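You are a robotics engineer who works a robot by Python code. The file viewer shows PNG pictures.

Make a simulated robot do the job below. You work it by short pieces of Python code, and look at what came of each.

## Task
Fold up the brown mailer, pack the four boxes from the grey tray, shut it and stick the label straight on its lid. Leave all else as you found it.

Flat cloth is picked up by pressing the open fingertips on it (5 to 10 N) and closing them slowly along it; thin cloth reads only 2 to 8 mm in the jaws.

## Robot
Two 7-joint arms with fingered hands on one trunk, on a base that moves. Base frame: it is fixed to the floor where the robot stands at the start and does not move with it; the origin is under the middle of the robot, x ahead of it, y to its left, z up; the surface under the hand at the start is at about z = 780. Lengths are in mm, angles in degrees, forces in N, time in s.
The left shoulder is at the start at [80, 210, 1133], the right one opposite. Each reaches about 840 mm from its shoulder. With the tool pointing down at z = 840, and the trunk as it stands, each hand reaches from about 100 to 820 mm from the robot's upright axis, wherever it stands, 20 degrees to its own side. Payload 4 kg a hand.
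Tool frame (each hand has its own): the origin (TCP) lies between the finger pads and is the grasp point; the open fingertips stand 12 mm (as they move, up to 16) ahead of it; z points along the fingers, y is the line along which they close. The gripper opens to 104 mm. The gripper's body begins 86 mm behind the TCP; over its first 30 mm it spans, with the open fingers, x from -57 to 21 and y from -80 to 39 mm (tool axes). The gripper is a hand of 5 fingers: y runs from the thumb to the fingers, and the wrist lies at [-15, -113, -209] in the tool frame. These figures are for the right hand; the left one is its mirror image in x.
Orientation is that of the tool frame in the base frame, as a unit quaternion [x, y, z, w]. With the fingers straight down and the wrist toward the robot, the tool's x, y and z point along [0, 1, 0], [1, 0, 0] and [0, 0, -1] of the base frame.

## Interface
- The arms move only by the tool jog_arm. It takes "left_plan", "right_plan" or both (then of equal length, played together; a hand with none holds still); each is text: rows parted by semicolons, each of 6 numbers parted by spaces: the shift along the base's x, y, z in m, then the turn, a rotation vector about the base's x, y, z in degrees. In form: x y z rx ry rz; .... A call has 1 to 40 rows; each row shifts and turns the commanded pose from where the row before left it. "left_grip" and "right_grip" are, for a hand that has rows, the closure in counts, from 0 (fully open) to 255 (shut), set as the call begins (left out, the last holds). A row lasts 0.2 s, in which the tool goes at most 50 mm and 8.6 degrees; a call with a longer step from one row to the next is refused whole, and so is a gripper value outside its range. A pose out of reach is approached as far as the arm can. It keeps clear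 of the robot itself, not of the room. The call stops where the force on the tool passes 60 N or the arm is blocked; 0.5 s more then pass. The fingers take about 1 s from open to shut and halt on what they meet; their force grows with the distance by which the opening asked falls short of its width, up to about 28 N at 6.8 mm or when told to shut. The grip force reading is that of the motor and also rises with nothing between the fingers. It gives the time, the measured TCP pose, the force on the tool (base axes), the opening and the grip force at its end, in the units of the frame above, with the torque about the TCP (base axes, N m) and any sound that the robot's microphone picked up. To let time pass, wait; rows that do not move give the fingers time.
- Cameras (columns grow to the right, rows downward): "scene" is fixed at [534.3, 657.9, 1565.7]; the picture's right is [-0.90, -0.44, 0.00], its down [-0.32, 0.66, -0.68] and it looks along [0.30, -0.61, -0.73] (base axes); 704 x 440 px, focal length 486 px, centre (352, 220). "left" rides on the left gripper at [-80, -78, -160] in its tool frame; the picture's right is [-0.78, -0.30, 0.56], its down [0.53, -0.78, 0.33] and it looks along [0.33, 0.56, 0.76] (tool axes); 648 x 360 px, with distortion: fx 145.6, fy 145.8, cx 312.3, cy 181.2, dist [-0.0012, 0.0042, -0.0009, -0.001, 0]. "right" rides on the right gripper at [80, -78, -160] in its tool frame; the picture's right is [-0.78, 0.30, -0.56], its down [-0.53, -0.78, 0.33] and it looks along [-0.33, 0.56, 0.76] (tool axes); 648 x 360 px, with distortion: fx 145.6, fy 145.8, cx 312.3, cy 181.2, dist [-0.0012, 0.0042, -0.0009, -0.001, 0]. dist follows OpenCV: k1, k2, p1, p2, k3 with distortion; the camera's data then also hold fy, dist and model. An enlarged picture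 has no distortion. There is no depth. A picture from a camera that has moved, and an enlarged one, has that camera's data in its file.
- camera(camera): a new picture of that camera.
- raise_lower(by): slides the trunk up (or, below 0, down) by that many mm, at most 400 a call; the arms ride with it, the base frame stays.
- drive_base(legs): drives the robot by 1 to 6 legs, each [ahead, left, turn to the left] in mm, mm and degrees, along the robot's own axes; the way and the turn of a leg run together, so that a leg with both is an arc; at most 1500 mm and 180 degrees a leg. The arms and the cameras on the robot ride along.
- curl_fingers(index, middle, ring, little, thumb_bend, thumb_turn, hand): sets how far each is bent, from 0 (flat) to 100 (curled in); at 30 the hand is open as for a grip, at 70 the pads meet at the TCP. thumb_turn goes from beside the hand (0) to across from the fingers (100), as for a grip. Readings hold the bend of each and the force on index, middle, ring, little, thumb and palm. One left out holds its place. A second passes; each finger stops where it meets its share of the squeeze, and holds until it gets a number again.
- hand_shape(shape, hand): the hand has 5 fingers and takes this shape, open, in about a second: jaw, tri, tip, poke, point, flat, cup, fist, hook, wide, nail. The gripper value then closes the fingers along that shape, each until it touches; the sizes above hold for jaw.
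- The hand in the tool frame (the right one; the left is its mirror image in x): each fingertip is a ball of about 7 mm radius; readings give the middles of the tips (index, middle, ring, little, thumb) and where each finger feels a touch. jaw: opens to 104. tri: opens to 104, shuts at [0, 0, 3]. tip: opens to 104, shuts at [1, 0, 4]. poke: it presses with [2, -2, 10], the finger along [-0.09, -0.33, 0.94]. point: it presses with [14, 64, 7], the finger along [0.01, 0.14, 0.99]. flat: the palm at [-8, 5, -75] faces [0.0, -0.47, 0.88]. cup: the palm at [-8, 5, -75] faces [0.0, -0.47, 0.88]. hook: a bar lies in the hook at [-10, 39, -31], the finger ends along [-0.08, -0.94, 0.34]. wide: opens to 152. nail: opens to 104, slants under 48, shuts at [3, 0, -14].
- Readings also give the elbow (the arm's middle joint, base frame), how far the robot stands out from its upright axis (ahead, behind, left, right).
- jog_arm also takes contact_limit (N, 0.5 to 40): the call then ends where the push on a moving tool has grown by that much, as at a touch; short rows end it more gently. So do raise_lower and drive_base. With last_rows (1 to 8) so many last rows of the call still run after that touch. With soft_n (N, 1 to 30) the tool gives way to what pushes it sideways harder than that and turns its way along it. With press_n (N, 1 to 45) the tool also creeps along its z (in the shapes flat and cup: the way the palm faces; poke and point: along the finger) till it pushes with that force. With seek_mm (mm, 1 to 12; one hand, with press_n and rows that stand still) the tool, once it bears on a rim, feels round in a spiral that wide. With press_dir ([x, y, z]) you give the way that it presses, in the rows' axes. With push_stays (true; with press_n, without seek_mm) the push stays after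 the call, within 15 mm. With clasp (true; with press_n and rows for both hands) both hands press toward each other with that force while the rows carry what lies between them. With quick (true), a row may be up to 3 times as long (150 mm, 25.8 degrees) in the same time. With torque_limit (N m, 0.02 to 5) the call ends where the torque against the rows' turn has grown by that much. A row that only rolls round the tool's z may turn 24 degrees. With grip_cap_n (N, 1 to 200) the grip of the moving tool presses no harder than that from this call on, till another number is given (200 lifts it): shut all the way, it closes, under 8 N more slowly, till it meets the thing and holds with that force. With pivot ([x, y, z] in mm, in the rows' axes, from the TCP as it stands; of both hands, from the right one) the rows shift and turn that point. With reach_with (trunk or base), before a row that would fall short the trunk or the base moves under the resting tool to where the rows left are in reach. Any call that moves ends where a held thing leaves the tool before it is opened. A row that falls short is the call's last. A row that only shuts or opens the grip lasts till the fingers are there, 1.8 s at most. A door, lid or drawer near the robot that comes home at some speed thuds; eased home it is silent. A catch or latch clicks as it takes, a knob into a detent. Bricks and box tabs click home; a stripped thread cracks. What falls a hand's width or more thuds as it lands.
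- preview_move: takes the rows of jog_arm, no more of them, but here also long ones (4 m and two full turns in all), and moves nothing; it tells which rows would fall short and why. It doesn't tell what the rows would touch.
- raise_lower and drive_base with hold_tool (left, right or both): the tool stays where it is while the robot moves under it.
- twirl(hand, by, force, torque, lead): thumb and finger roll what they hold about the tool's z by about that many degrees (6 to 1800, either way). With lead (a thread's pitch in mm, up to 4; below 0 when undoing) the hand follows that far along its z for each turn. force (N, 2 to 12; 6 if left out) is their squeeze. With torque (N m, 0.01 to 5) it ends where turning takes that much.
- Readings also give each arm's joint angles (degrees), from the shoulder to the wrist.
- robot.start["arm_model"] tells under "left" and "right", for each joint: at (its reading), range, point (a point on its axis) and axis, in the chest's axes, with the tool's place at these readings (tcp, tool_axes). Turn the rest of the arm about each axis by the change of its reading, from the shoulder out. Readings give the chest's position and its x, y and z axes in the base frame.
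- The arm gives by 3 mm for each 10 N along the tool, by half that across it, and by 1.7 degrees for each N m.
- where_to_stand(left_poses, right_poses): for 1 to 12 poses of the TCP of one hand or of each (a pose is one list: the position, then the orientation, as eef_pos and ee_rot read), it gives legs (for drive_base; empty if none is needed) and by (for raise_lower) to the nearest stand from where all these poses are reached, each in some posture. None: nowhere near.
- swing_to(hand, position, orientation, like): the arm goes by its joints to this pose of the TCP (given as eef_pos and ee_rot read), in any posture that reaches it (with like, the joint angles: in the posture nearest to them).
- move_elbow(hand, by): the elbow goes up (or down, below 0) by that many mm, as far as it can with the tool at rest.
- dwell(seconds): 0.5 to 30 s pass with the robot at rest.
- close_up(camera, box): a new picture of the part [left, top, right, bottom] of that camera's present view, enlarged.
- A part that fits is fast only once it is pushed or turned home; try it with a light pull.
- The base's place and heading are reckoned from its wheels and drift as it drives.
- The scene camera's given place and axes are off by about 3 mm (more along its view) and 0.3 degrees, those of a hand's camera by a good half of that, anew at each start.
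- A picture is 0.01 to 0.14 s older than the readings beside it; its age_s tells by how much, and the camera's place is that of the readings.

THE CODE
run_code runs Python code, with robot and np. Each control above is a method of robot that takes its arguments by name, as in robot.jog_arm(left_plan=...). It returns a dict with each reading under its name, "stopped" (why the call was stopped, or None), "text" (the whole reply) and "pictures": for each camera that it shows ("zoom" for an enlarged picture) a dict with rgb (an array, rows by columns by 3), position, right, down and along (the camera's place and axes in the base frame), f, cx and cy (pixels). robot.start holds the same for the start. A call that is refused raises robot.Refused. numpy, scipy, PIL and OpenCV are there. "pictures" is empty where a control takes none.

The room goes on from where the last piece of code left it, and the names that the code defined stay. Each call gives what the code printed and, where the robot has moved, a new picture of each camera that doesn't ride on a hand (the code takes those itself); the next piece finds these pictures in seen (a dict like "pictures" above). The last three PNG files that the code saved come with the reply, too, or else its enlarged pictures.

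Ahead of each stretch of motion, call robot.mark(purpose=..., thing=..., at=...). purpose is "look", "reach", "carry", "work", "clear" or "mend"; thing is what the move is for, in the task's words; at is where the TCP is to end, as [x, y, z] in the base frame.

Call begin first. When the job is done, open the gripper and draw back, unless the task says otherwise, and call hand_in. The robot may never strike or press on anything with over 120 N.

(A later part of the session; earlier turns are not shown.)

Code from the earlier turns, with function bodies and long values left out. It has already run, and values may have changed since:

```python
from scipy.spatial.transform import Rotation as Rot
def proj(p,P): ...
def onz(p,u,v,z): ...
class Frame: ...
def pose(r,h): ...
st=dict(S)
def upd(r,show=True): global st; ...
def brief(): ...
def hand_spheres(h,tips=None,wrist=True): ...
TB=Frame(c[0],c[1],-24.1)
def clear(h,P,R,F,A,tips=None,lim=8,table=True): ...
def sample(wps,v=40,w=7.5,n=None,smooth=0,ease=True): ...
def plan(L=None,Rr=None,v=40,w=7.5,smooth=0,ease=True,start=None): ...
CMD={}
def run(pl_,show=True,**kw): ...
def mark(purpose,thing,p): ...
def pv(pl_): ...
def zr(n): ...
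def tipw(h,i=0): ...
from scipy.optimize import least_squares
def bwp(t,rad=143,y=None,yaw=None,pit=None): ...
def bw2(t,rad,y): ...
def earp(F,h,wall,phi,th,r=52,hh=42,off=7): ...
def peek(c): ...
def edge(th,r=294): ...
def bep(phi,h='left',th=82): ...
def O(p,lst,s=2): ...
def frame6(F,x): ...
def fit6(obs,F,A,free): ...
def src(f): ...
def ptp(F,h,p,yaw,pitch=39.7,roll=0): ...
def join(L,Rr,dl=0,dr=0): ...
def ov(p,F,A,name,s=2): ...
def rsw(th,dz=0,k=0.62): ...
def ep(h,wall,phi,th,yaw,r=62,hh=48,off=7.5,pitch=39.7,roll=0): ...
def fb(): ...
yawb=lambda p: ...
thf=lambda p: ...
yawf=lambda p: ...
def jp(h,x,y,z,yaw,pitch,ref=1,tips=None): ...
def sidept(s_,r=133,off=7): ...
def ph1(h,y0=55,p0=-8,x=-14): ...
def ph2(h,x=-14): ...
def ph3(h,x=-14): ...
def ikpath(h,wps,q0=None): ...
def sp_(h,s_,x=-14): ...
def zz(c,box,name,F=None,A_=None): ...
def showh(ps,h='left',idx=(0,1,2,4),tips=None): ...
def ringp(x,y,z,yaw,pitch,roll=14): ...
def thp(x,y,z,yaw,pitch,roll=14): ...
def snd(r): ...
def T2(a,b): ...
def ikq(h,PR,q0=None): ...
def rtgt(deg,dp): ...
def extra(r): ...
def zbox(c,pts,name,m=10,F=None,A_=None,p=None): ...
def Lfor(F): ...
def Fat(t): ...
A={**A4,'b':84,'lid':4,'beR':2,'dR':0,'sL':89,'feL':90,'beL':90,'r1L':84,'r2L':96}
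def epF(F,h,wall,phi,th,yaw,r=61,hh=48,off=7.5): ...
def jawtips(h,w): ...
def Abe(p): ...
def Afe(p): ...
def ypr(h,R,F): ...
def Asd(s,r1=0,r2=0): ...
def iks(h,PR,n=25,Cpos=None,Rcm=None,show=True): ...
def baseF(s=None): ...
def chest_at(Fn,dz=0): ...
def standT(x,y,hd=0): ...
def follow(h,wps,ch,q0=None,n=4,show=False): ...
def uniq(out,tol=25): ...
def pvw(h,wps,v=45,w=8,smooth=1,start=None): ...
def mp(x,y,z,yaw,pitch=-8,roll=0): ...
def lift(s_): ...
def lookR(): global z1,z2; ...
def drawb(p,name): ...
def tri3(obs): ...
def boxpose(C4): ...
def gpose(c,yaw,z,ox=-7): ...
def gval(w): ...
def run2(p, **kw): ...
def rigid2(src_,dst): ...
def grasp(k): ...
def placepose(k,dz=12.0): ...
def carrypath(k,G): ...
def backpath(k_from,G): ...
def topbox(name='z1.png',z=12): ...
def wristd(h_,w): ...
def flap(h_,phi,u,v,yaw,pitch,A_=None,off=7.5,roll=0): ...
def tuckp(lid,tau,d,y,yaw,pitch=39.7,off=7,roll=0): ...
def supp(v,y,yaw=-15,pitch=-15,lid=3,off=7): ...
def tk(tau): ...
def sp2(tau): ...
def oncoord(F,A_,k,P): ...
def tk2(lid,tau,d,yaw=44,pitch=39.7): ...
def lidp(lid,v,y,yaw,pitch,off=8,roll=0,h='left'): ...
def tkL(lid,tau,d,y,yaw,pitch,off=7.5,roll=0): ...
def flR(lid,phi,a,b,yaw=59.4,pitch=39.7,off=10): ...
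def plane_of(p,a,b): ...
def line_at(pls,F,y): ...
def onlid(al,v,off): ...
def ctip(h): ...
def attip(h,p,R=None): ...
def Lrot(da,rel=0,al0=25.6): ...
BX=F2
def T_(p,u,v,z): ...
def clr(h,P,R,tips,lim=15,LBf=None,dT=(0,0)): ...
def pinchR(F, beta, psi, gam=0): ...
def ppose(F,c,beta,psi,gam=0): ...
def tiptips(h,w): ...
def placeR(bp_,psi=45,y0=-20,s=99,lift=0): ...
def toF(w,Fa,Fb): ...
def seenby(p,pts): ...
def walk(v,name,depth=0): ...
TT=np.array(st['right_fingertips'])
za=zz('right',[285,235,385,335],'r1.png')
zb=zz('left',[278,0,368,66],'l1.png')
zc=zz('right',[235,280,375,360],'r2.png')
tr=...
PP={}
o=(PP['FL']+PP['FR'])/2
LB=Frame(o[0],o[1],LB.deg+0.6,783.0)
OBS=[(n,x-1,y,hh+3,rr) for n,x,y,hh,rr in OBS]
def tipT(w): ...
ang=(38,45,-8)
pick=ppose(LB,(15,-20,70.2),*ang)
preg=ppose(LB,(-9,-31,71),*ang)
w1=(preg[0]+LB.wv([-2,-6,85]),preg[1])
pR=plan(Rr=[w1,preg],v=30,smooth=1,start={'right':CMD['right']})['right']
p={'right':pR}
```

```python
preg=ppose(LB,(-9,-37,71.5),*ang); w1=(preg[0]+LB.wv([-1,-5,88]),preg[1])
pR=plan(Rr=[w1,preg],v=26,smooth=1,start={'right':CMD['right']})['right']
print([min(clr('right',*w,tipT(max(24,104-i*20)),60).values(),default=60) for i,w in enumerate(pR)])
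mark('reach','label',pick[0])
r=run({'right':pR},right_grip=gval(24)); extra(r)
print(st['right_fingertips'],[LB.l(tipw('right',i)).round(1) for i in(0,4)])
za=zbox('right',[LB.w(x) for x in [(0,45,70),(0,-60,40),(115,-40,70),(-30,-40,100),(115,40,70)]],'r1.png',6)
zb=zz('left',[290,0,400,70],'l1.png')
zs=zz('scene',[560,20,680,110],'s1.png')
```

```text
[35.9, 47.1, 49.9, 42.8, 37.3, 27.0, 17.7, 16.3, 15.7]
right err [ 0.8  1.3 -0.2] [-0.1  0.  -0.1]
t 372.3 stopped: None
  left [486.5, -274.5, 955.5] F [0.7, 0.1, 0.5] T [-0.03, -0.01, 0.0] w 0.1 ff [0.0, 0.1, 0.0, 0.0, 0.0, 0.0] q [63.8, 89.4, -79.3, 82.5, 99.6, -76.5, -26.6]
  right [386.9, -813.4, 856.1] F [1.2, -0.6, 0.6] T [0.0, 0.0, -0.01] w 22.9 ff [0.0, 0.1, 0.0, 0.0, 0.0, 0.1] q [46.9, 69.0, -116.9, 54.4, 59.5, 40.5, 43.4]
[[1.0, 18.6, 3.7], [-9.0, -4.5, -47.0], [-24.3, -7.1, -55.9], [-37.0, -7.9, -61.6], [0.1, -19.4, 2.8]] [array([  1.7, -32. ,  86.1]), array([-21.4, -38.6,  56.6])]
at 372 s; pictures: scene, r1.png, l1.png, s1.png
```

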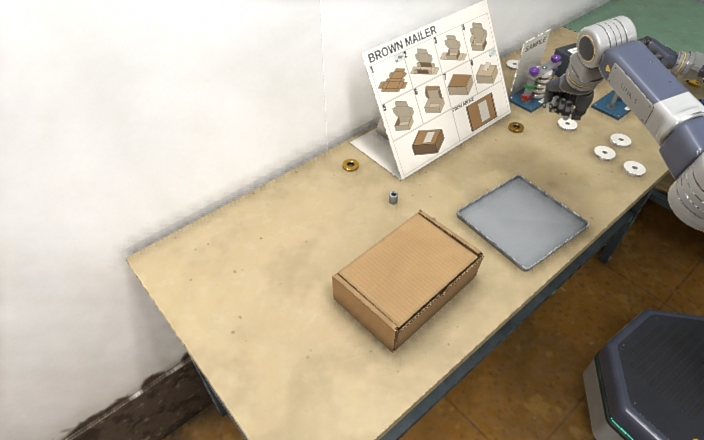

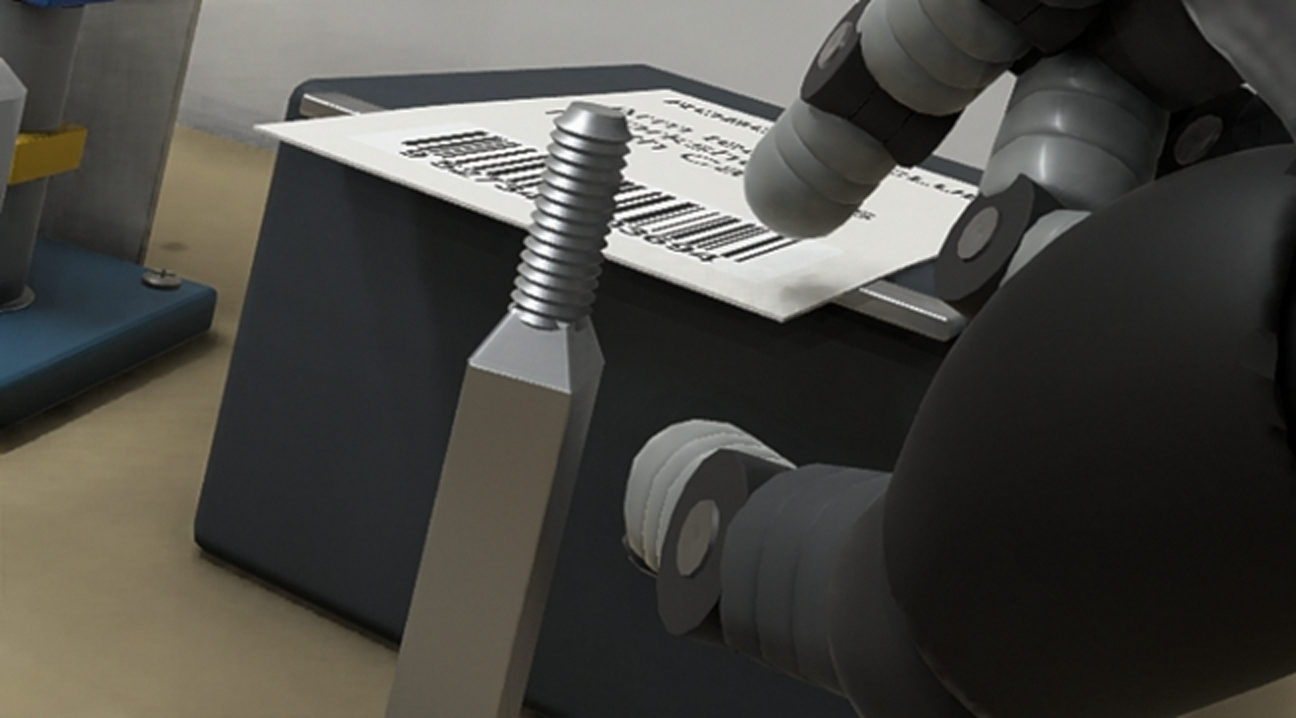

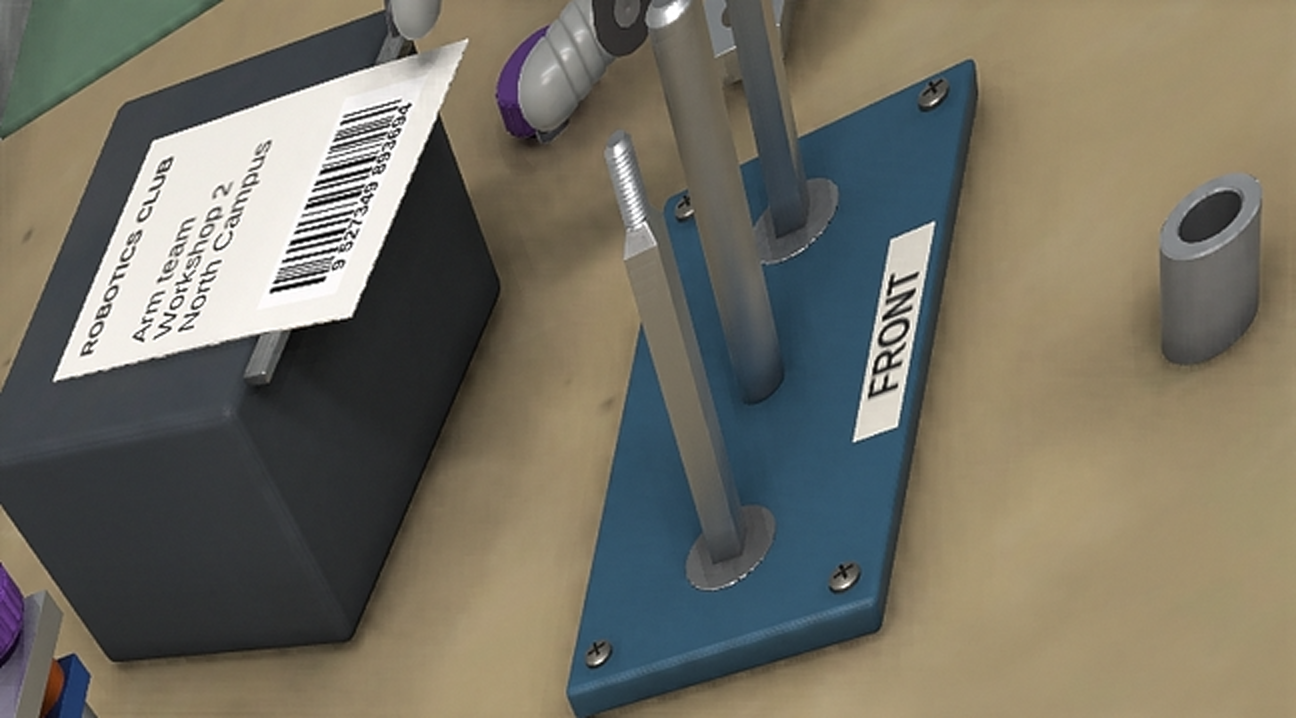

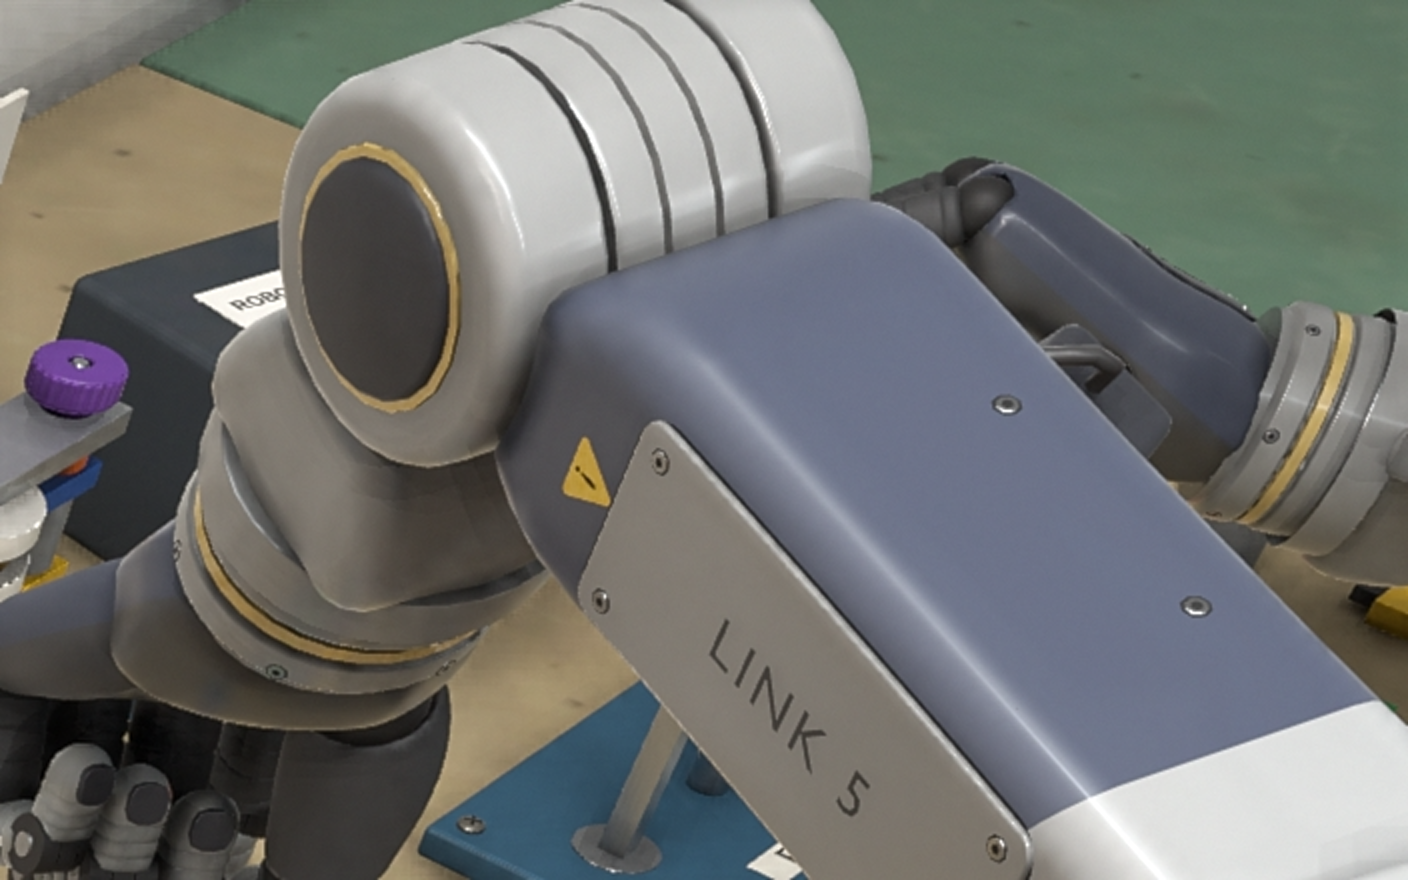

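```python
for nm,x,uv in [('FL',(0,38.2,70.3),(254,126)),('FR',(0,-38.2,70.3),(781,321)),('BL',(115,38.2,70.3),(667,90))]:
    W=LB.w(x); d=(proj(za,W)-np.array(uv)/2)*((W-za['position'])@za['along'])/za['f']; print(nm,d.round(1))
P,e=tri3([(za,781,321),(zb,468,39)]); print('FR',LB.l(P).round(1),e)
P,e=tri3([(za,254,126),(zb,353,318)]); print('FL',LB.l(P).round(1),e)
for i in(0,4): print((proj(za,tipw('right',i))*2).round(),(proj(zb,tipw('right',i))*2).round())
sp,lab=hand_spheres('right'); C=LB.l(pick[0]+pick[1].apply(sp[:,:3]))
for l in('t3','t2','i3','m1','m2','m3','r2','l2'): 
    m=lab==l; print(l,C[m][0].round(),C[m][-1].round(),sp[m][0,3])
```

```text
FL [2.1 0.2]
FR [ 2.6 -0.1]
BL [1.6 0.6]
FR [ -2.6 -37.2  71.6] [1.6, 1.6]
FL [-2.4 38.5 71.2] [0.9, 0.9]
[795. 168.] [427.   3.]
[694. 483.] [555.  91.]
t3 [-13. -37.  56.] [  3. -23.  55.] 8.5
t2 [-32. -58.  67.] [-13. -37.  56.] 10.0
i3 [ 22. -24.  99.] [ 26. -17.  85.] 7.5
m1 [ -2. -81. 138.] [ 22. -45. 107.] 10.0
m2 [ 22. -45. 107.] [  4. -51.  87.] 8.5
m3 [  4. -51.  87.] [ -7. -62.  89.] 7.5
r2 [ 24. -61.  95.] [  5. -69.  80.] 8.5
l2 [ 26. -80.  93.] [ 11. -83.  80.] 8.5
at 372 s; pictures: none, as the robot has not moved
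```

```python
pick=ppose(LB,(14.5,-19,71),*ang)
pR=sample([CMD['right'],pick],10,7.5)
r=run({'right':pR},False); extra(r)
if not r['stopped']:
    mark('work','label',pick[0])
    r=upd(robot.jog_arm(right_plan=zr(1),right_grip=255,grip_cap_n=7),False); extra(r)
brief(); print(st['right_fingertips'],[LB.l(tipw('right',i)).round(1) for i in(0,4)],st.get('right_grip force'))
za=zbox('right',[LB.w(x) for x in [(0,45,70),(0,-60,40),(115,-40,70),(-20,-40,100),(115,40,70)]],'r1.png',6)
zb=zz('left',[285,0,365,55],'l1.png')
```

```text
t 374.8 stopped: None
  left [486.6, -274.1, 955.5] F [-0.1, 0.1, 0.0] T [0.06, -0.04, 0.02] w 0.1 ff [0.1, 0.0, 0.0, 0.0, 0.0, 0.0] q [63.9, 89.1, -79.5, 82.5, 99.4, -76.3, -26.6]
  right [416.2, -816.5, 858.0] F [1.7, 0.4, 4.1] T [-0.01, -0.08, -0.04] w 1.4 ff [6.9, 0.1, 0.0, 0.0, 3.2, 0.1] q [40.2, 68.8, -116.4, 46.9, 60.9, 41.5, 45.9]
  !! right_touch: [[-0.4, 3.1, 6.2], -, -, -, [3.8, -3.4, -0.3]]
[[2.5, 7.2, 4.1], [-8.8, -4.8, -49.2], [-24.9, -7.5, -57.4], [-36.0, -8.2, -64.5], [0.6, -7.6, 2.0]] [array([ 18.9, -16.5,  79.4]), array([ 10. , -21.3,  68.2])] None
at 375 s; pictures: scene, r1.png, l1.png
```

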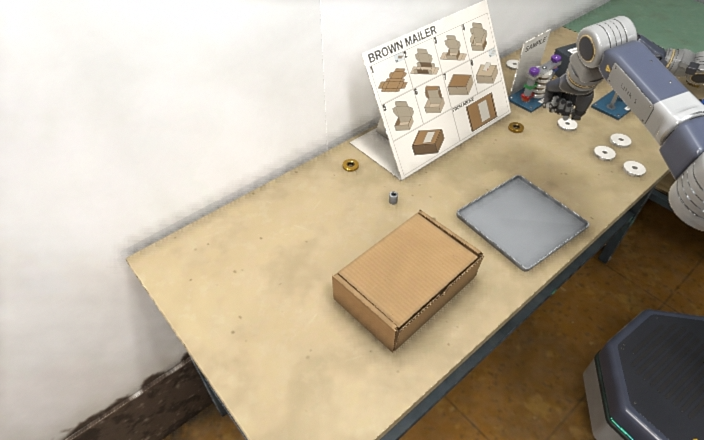

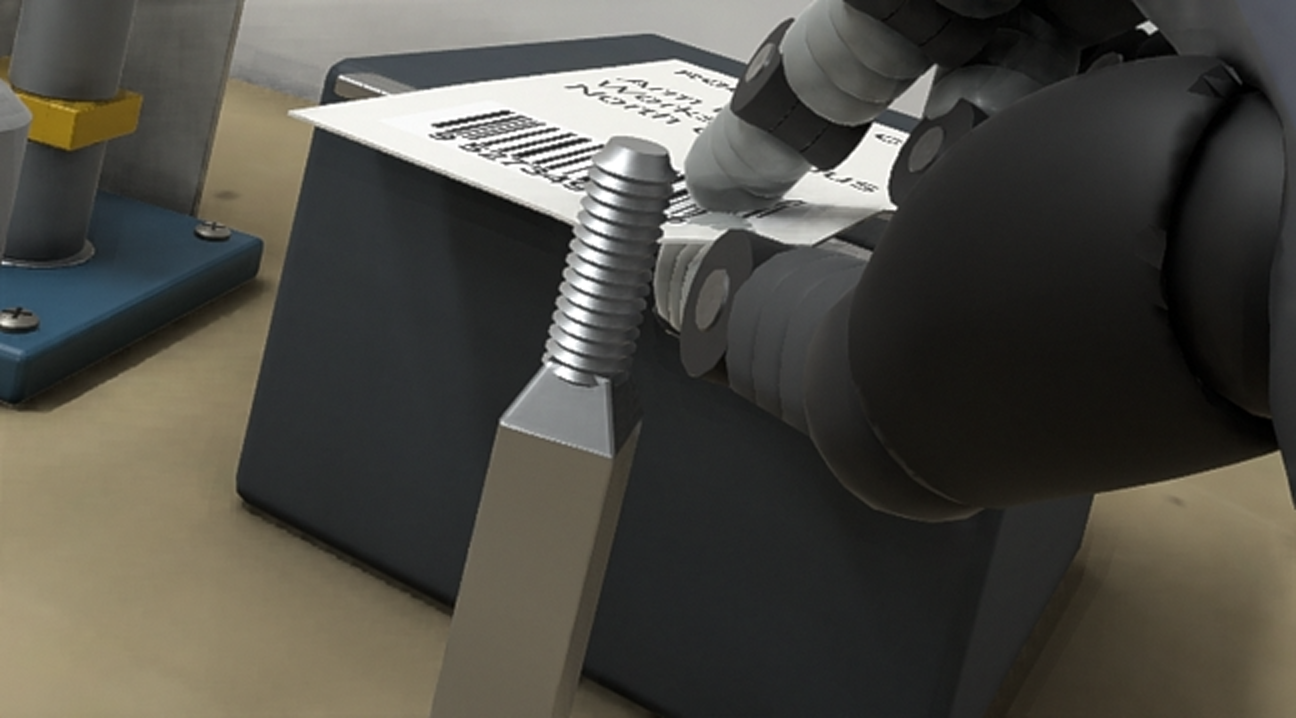

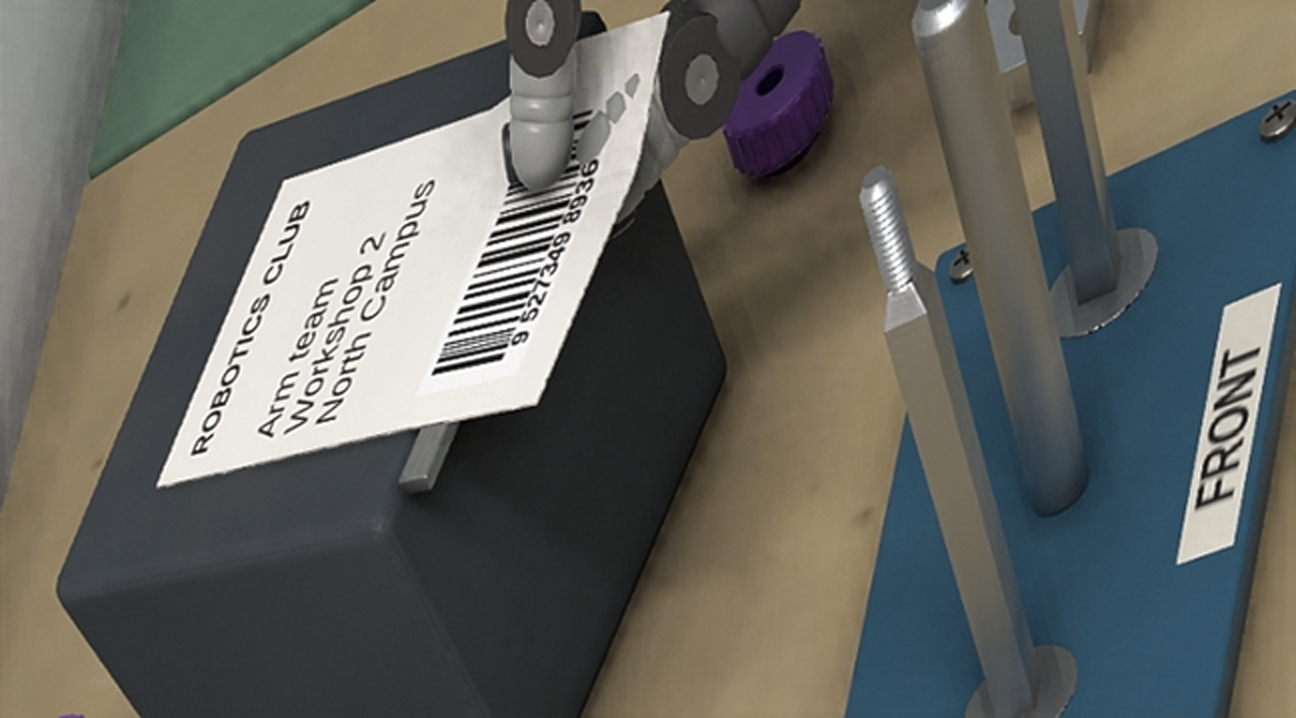

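```python
P0,R0=CMD['right']
pR=[(P0+LB.wv([0.33*h_,0,h_]),R0) for h_ in (0,4,10,17,24)]
mark('carry','label',pR[-1][0])
r=run({'right':pR}); extra(r)
print(st['right_fingertips'],[LB.l(tipw('right',i)).round(1) for i in(0,4)])
za=zbox('right',[LB.w(x) for x in [(0,45,70),(0,-60,60),(115,-40,70),(-10,-40,125),(115,40,70)]],'r1.png',6)
zb=zz('left',[280,0,360,55],'l1.png')
```

```text
right err [-0.8 -0.6  1. ] [-0.  -0.1 -0.1]
t 376.5 stopped: None
  left [486.6, -274.2, 955.5] F [-0.8, 0.1, 0.7] T [-0.03, 0.02, 0.01] w 0.1 ff [0.0, 0.0, 0.0, 0.1, 0.0, 0.0] q [63.9, 89.2, -79.5, 82.6, 99.5, -76.3, -26.6]
  right [421.1, -820.7, 880.8] F [1.0, -0.3, -0.2] T [0.03, -0.01, -0.02] w 0.9 ff [1.9, 0.1, 0.0, 0.0, 2.6, 0.0] q [40.6, 71.6, -115.5, 48.7, 60.7, 39.2, 47.4]
  !! right_touch: [[1.3, -2.0, 2.9], -, -, -, [1.9, -1.8, 2.7]]
[[1.8, 3.8, 3.8], [-9.3, -2.9, -54.1], [-24.8, -6.2, -62.2], [-36.2, -6.6, -67.1], [0.6, -7.6, 2.0]] [array([ 23.5, -17.9,  99.5]), array([ 16.4, -21.6,  91.1])]
at 377 s; pictures: scene, r1.png, l1.png
```

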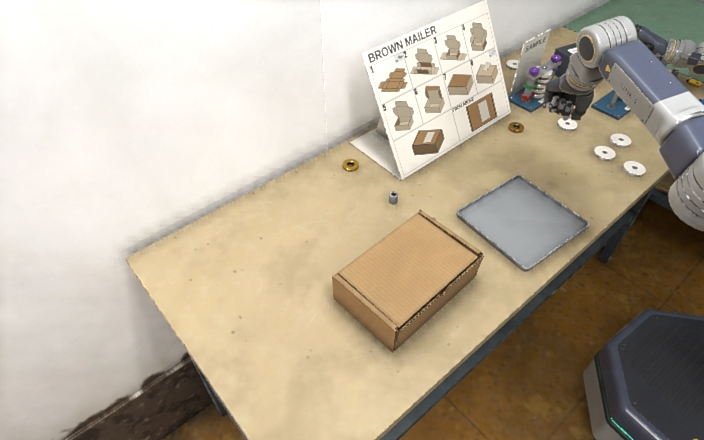

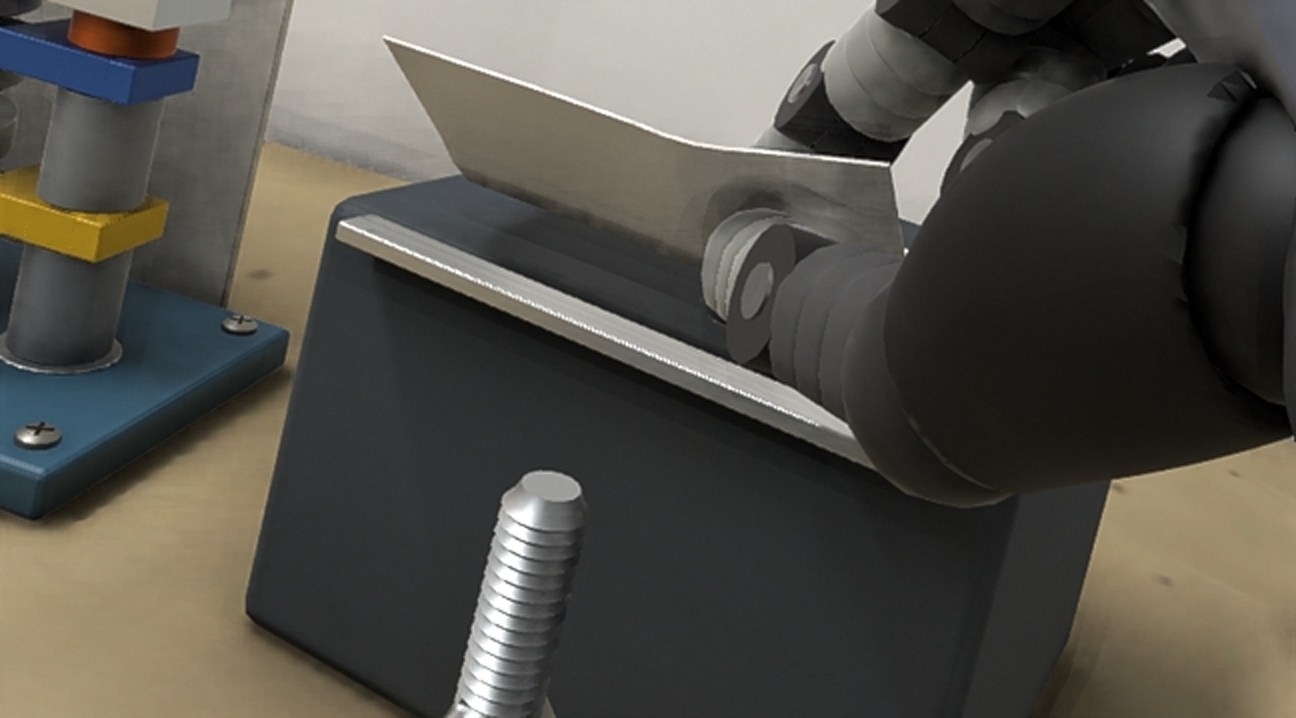

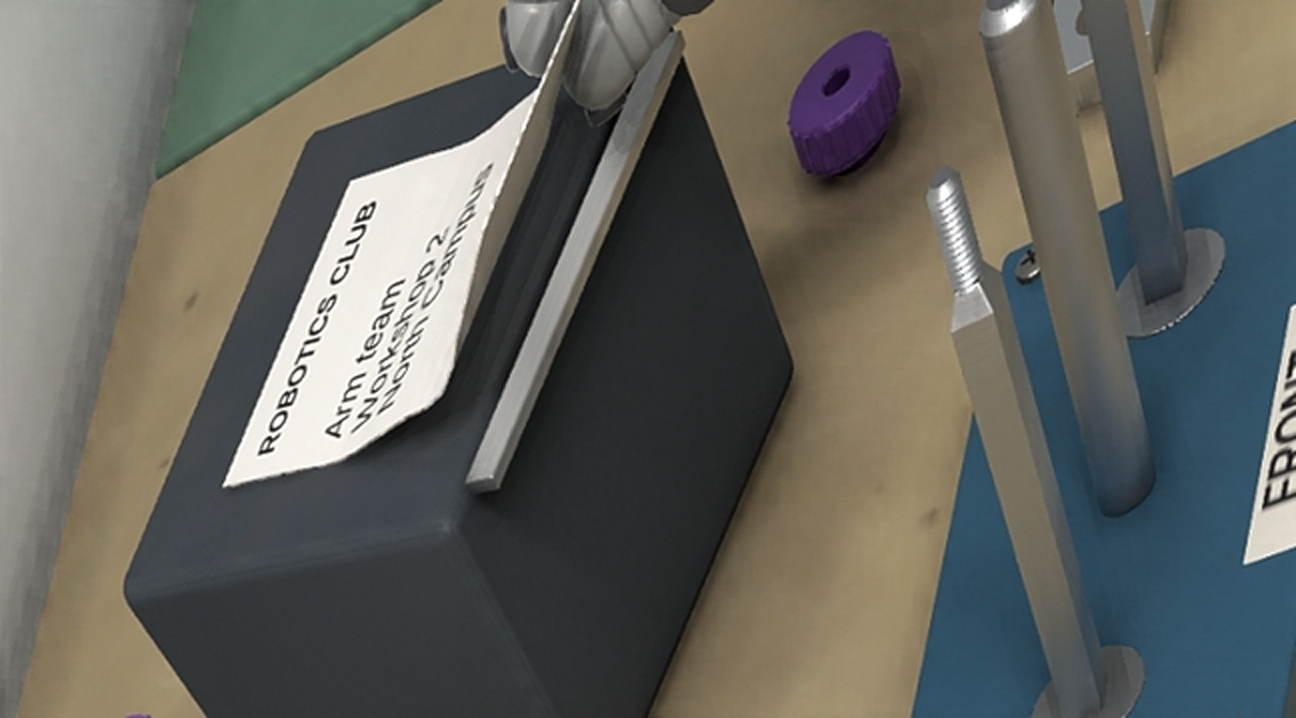

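```python
P0,R0=CMD['right']
pR=[(P0+LB.wv([x,0,h_]),R0) for x,h_ in ((0,0),(1,7),(3.5,18),(6,30),(8.5,42),(11,54),(12,66),(12,74))]
r=run({'right':pR},right_grip=255,grip_cap_n=12); extra(r)
print(st['right_fingertips'],[LB.l(tipw('right',i)).round(1) for i in(0,4)])
za=zbox('right',[LB.w(x) for x in [(0,55,170),(0,-60,60),(115,-40,70),(0,-40,200),(115,50,70)]],'r1.png',6)
zb=zz('left',[250,0,360,65],'l1.png')
zs=zz('scene',[560,0,680,100],'s1.png')
```

```text
right err [ 0.3 -1.4  1. ] [-0.  -0.1 -0.1]
t 378.3 stopped: None
  left [486.4, -274.4, 955.6] F [0.0, -0.2, -0.1] T [0.02, 0.0, -0.01] w 0.1 ff [0.0, 0.1, 0.0, 0.0, 0.0, 0.0] q [63.9, 89.1, -79.5, 82.6, 99.4, -76.3, -26.6]
  right [431.6, -829.0, 954.8] F [0.2, 0.3, -0.2] T [-0.01, 0.03, -0.02] w 1.4 ff [3.5, 0.1, 0.1, 0.0, 3.1, 0.1] q [42.5, 80.7, -113.8, 55.5, 62.8, 33.0, 50.6]
  !! right_touch: [[1.8, -1.6, 2.9], -, -, -, [1.4, -2.3, 3.1]]
[[1.5, 3.1, 3.9], [-8.4, -2.8, -57.0], [-25.8, -5.5, -63.9], [-37.3, -5.9, -69.2], [-0.2, -7.6, 1.8]] [array([ 36.7, -18.1, 172.8]), array([ 30.2, -22.3, 164.9])]
at 378 s; pictures: scene, r1.png, l1.png, s1.png
```

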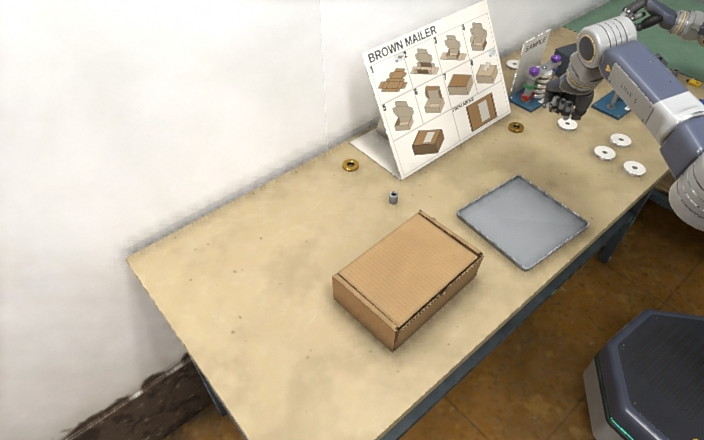

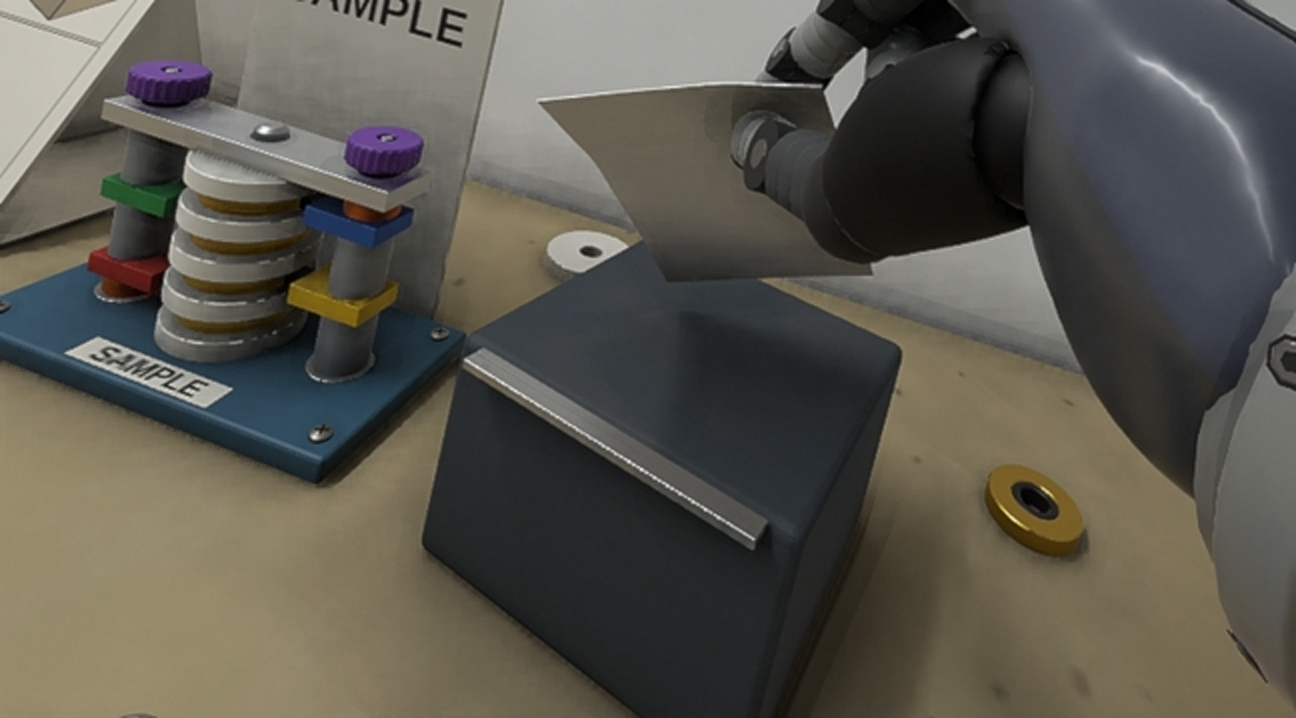

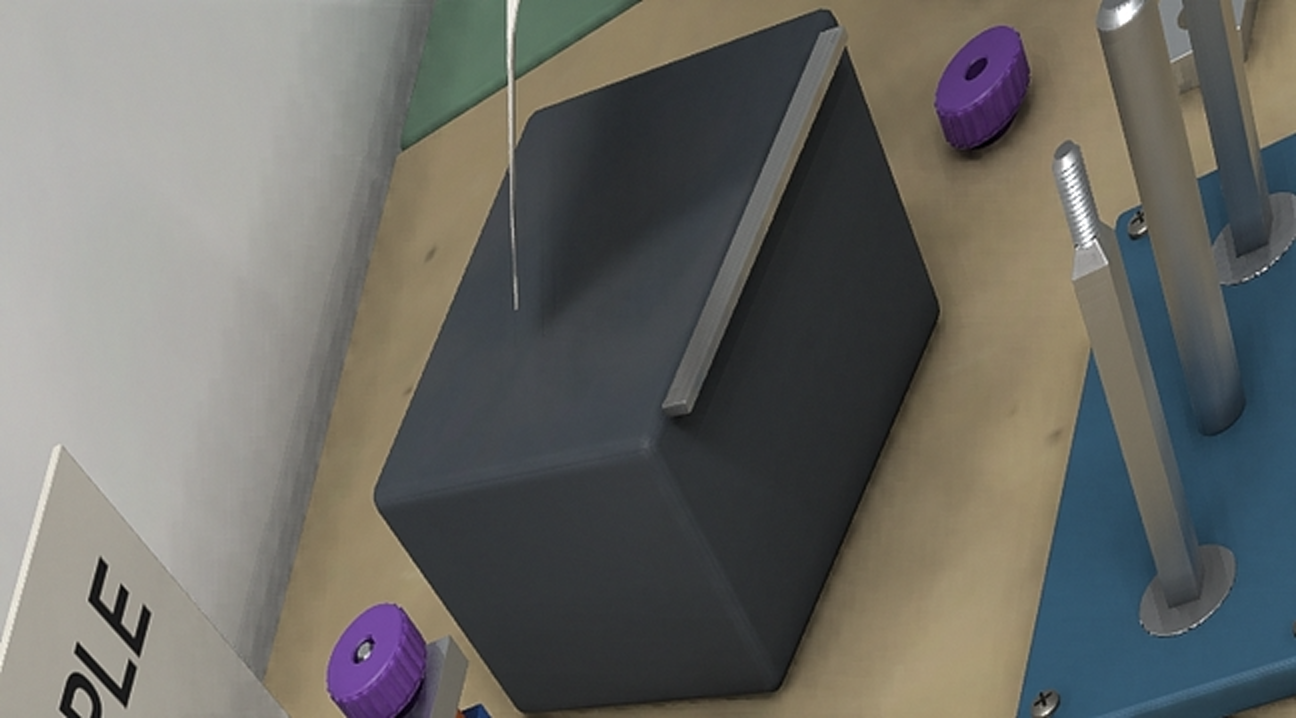

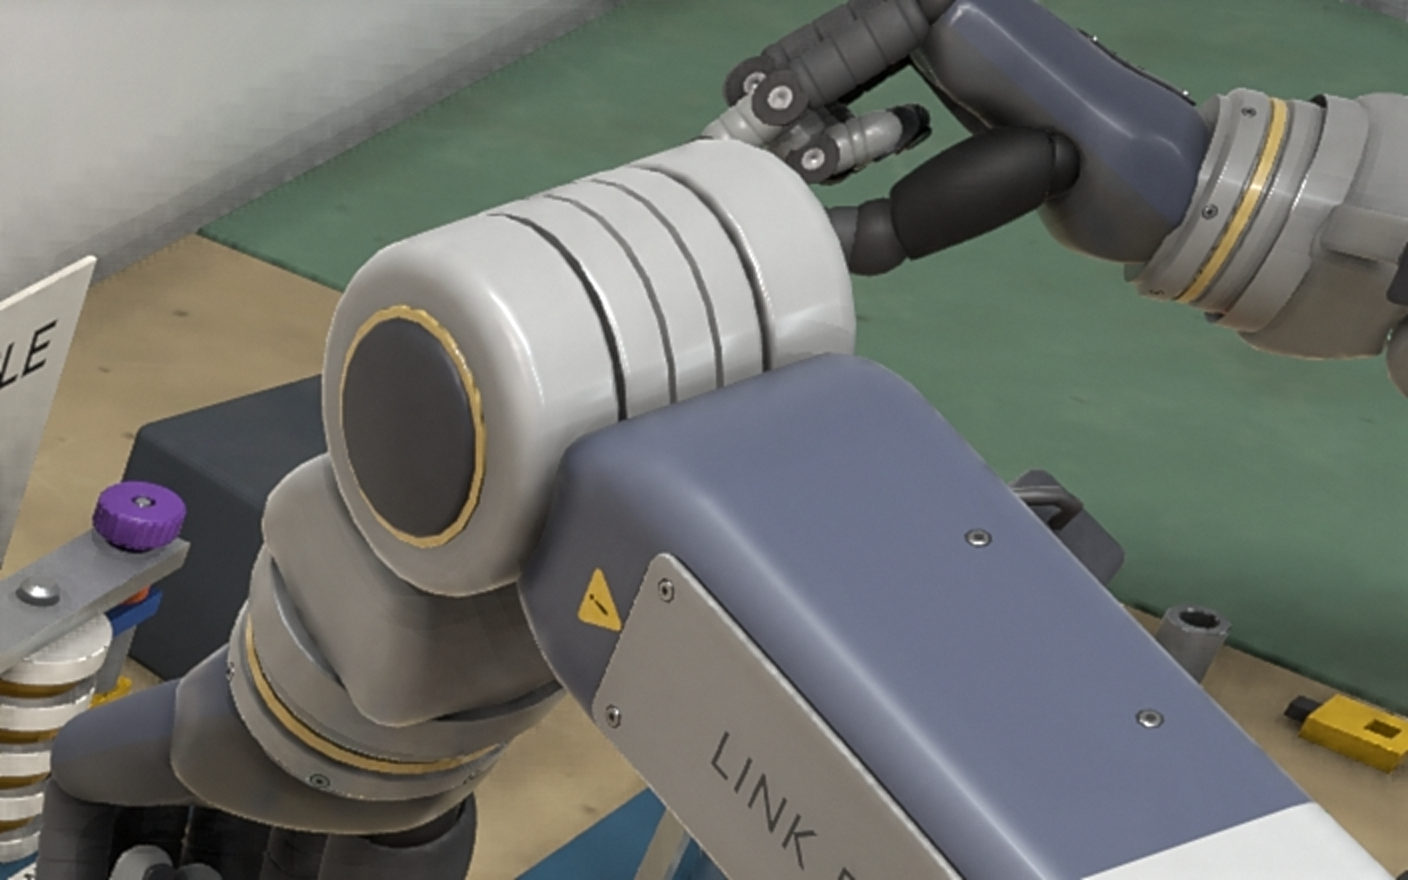

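```python
za=zz('right',[262,160,362,235],'r1.png')
```

```text
at 378 s; pictures: r1.png
```

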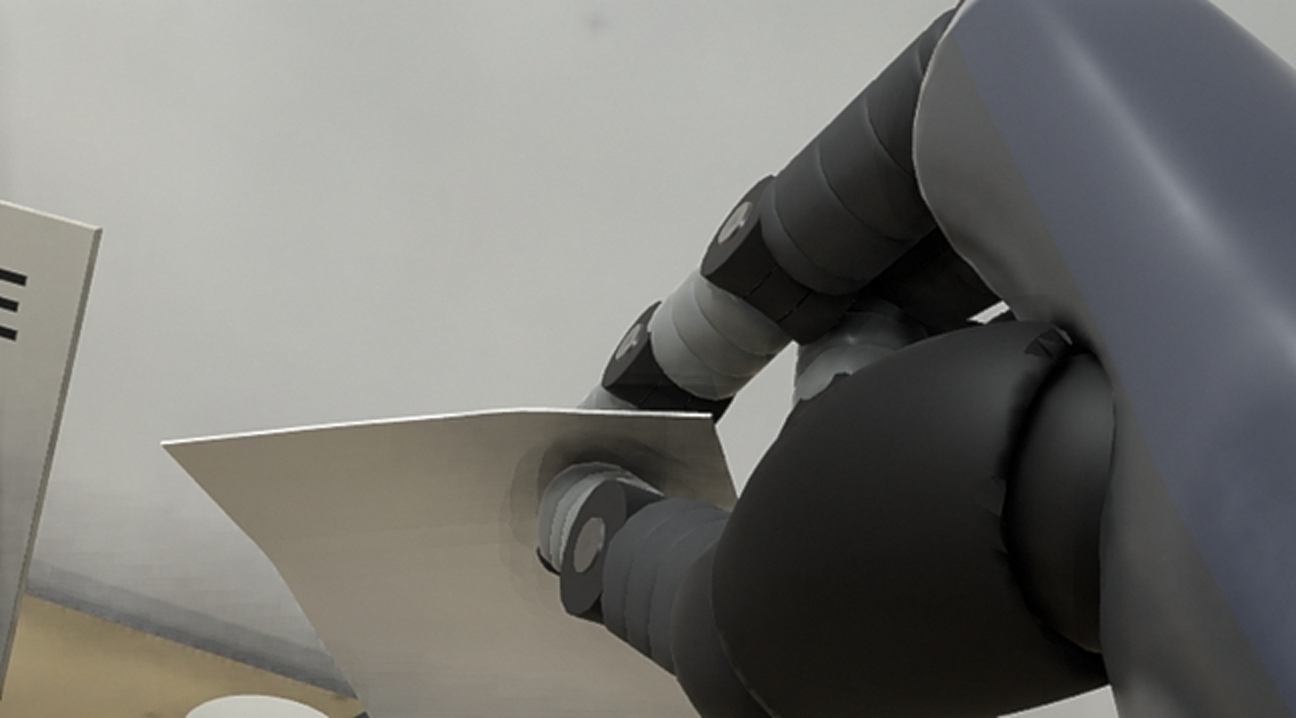

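```python
za=zbox('right',[LB.w(x) for x in [(0,55,170),(0,-60,60),(115,-40,70),(0,-40,200),(115,50,70)]],'r1.png',6)
LAB=np.array([(0,38.2,0),(0,-38.2,0),(114.5,38.2,0),(114.5,-38.2,0)])  # FL FR BL BR
def labfit(obs,P0,R0,pinch=None):
    def res(x):
        R=Rot.from_rotvec(x[3:6])*R0; W=P0+x[:3]+R.apply(LAB); out=[]
        for p,u,v,i in obs: out+=list((proj(p,W[i])-[u/2,v/2])*((W[i]-p['position'])@p['along'])/p['f'])
        if pinch is not None: out.append(R.inv().apply(pinch-P0-x[:3])[2]*0.5)
        return out
    s=least_squares(res,np.zeros(6)); R=Rot.from_rotvec(s.x[3:6])*R0; print('res',s.fun.round(1)); return P0+s.x[:3],R
pc=(tipw('right',0)+tipw('right',4))/2
R0=Rot.from_euler('z',LB.deg,degrees=True)*Rot.from_euler('y',45,degrees=True)
Pl,Rl=labfit([(za,539,101,0),(za,822,86,1),(za,667,280,2),(za,872,275,3),(zb,516,309,2)],pc+R0.apply([-15,20,0]),R0,pc)
print('corners LB',LB.l(Pl+Rl.apply(LAB)).round(1),'\nT',TB.l(Pl+Rl.apply(LAB)).round(0),'pinch in label',Rl.inv().apply(pc-Pl).round(1))
print((Rot.from_euler('z',-LB.deg,degrees=True)*Rl).as_euler('ZYX',degrees=True).round(1))
Pt,Rt=pose(st,'right'); lab_t=(Rt.inv().apply(Pl-Pt),Rt.inv()*Rl); print(lab_t[1].as_matrix().round(2))
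```

```text
res [-1.3 -0.2  1.2 -0.9  0.1 -0.3  1.1  0.3 -0.3  1.   1.2]
corners LB [[  6.7  32.5 160.4]
 [ 23.1 -37.6 185.9]
 [ 90.   23.6  82.4]
 [106.4 -46.5 107.8]] 
T [[  316. -1287.   163.]
 [  314. -1359.   189.]
 [  394. -1316.    85.]
 [  393. -1388.   111.]] pinch in label [ 17.8 -18.7   2.4]
[ -6.1  43.  -27.1]
[[-0.75  0.66  0.1 ]
 [-0.1  -0.26  0.96]
 [ 0.66  0.71  0.26]]
at 378 s; pictures: r1.png
```

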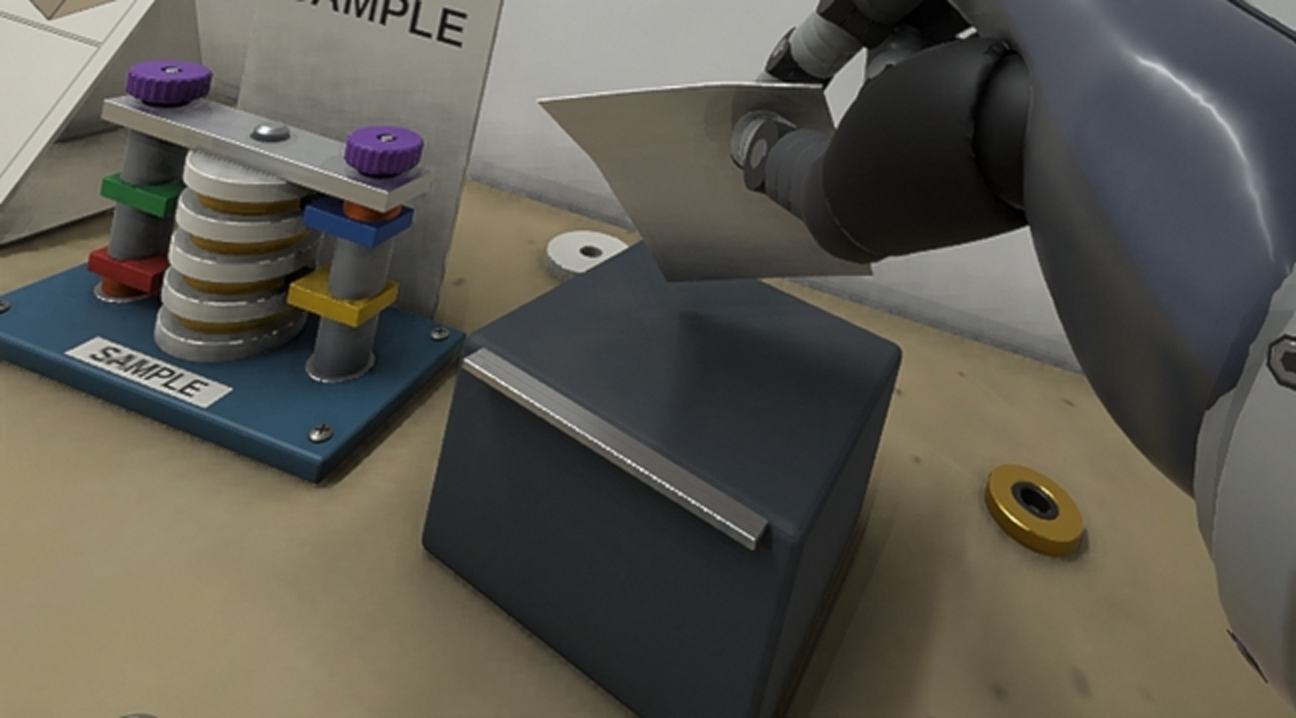

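```python
TGT=np.array([-1.0,-20.3])  # label centre on the lid, box frame
def lidz(x): return 76.2+(x-73.8)*0.033+1.5
def holdR(bp_,lift,F=None,lt=None,roll=0):
    F=F or BX; lt=lt or lab_t
    Rl_=Rot.from_euler('z',F.deg,degrees=True)*Rot.from_euler('y',bp_,degrees=True)*Rot.from_euler('x',roll,degrees=True)
    tail=F.w([TGT[0]+57.2,TGT[1],lidz(56)+lift]); P_=tail-Rl_.apply([114.5,0,0])
    Rh=Rl_*lt[1].inv(); return P_-Rh.apply(lt[0]),Rh
def labpts(w,lt=None):
    lt=lt or lab_t; return w[0]+w[1].apply(lt[0]+lt[1].apply(LAB))
TTc=np.array(st['right_fingertips'])
for b in (30,35,40,45):
    w=holdR(b,0); print(b,ypr('right',w[1],BX).round(0),'TCP',BX.l(w[0]).round(),'wrist T',TB.l(w[0]+w[1].apply([-15,-113,-209])).round(),clear('right',*w,BX,A,TTc,25))
w=holdR(40,0)
for dz,dx in [(-20,-14),(-35,-21),(-42,-23)]:
    w2=(w[0]+BX.wv([dx,0,dz]),w[1]); print(dz,BX.l(w2[0]).round(),TB.l(w2[0]+w2[1].apply([-15,-113,-209])).round(),clear('right',*w2,BX,A,TTc,12))
print('L tip T',TB.l(tipw('left')).round(),'base',TB.l(np.r_[st['robot x, y, heading'][:2],780]).round())
```

```text
30 [ 18. -38.  36.] TCP [-27. -42. 130.] wrist T [ -33. -565.   45.] {'f:t1': 21.0, 'f:palm': 11.1, 'f:wrist': 22.2, 'f:t2': 23.4, 'feR:palm': 12.6, 'feR:wrist': 22.7, 'lid:t1': 23.1, 'lid:palm': 22.8, 'tuck:t1': 23.8, 'sR:palm': 11.9, 'rimR:palm': 14.6, 'inR:palm': 18.7, 'table:wrist': 0.4}
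35 [ 17. -33.  38.] TCP [-22. -42. 137.] wrist T [ -35. -565.   68.] {'f:palm': 19.7, 'feR:palm': 21.6, 'sR:palm': 19.9, 'rimR:palm': 21.9, 'table:wrist': 21.2}
40 [ 16. -28.  39.] TCP [-17. -42. 143.] wrist T [ -35. -565.   91.] {}
45 [ 16. -23.  41.] TCP [-11. -42. 149.] wrist T [ -32. -565.  114.] {}
-20 [-31. -42. 123.] [ -49. -566.   71.] {}
-35 [-38. -42. 108.] [ -56. -566.   56.] {'f:t1': 5.1, 'f:t2': 7.1, 'lid:l2': 11.4, 'lid:t1': 11.1, 'lid:l3': 11.9, 'dR:l2': 11.8, 'tuck:t1': 11.1, 'rimR:l2': 8.6, 'rimR:l3': 9.1, 'inR:l2': 8.6, 'inR:l3': 9.1}
-42 [-40. -42. 101.] [ -58. -566.   49.] {'f:l3': 11.9, 'f:t1': -1.6, 'f:palm': 10.7, 'f:t2': 0.4, 'feR:l2': 7.2, 'feR:palm': 12.0, 'feR:l3': 7.1, 'lid:t3': 6.7, 'lid:l3': 5.0, 'lid:t2': 5.6, 'lid:r3': 9.7, 'lid:l2': 4.5, 'lid:t1': 5.6, 'lid:r2': 9.2, 'dR:l2': 5.0, 'dR:l3': 5.5, 'tuck:l2': 11.5, 'tuck:t1': 5.6, 'tuck:t2': 5.6, 'tuck:l3': 11.9, 'sR:l2': 8.8, 'sR:palm': 10.8, 'sR:l3': 7.2, 'rimR:l1': 11.3, 'rimR:l2': 2.9, 'rimR:l3': 3.2, 'inR:l1': 11.3, 'inR:l2': 2.9, 'inR:l3': 3.2}
L tip T [ 181. -874.  164.] base [ -393. -1082.     0.]
at 378 s; pictures: none, as the robot has not moved
```

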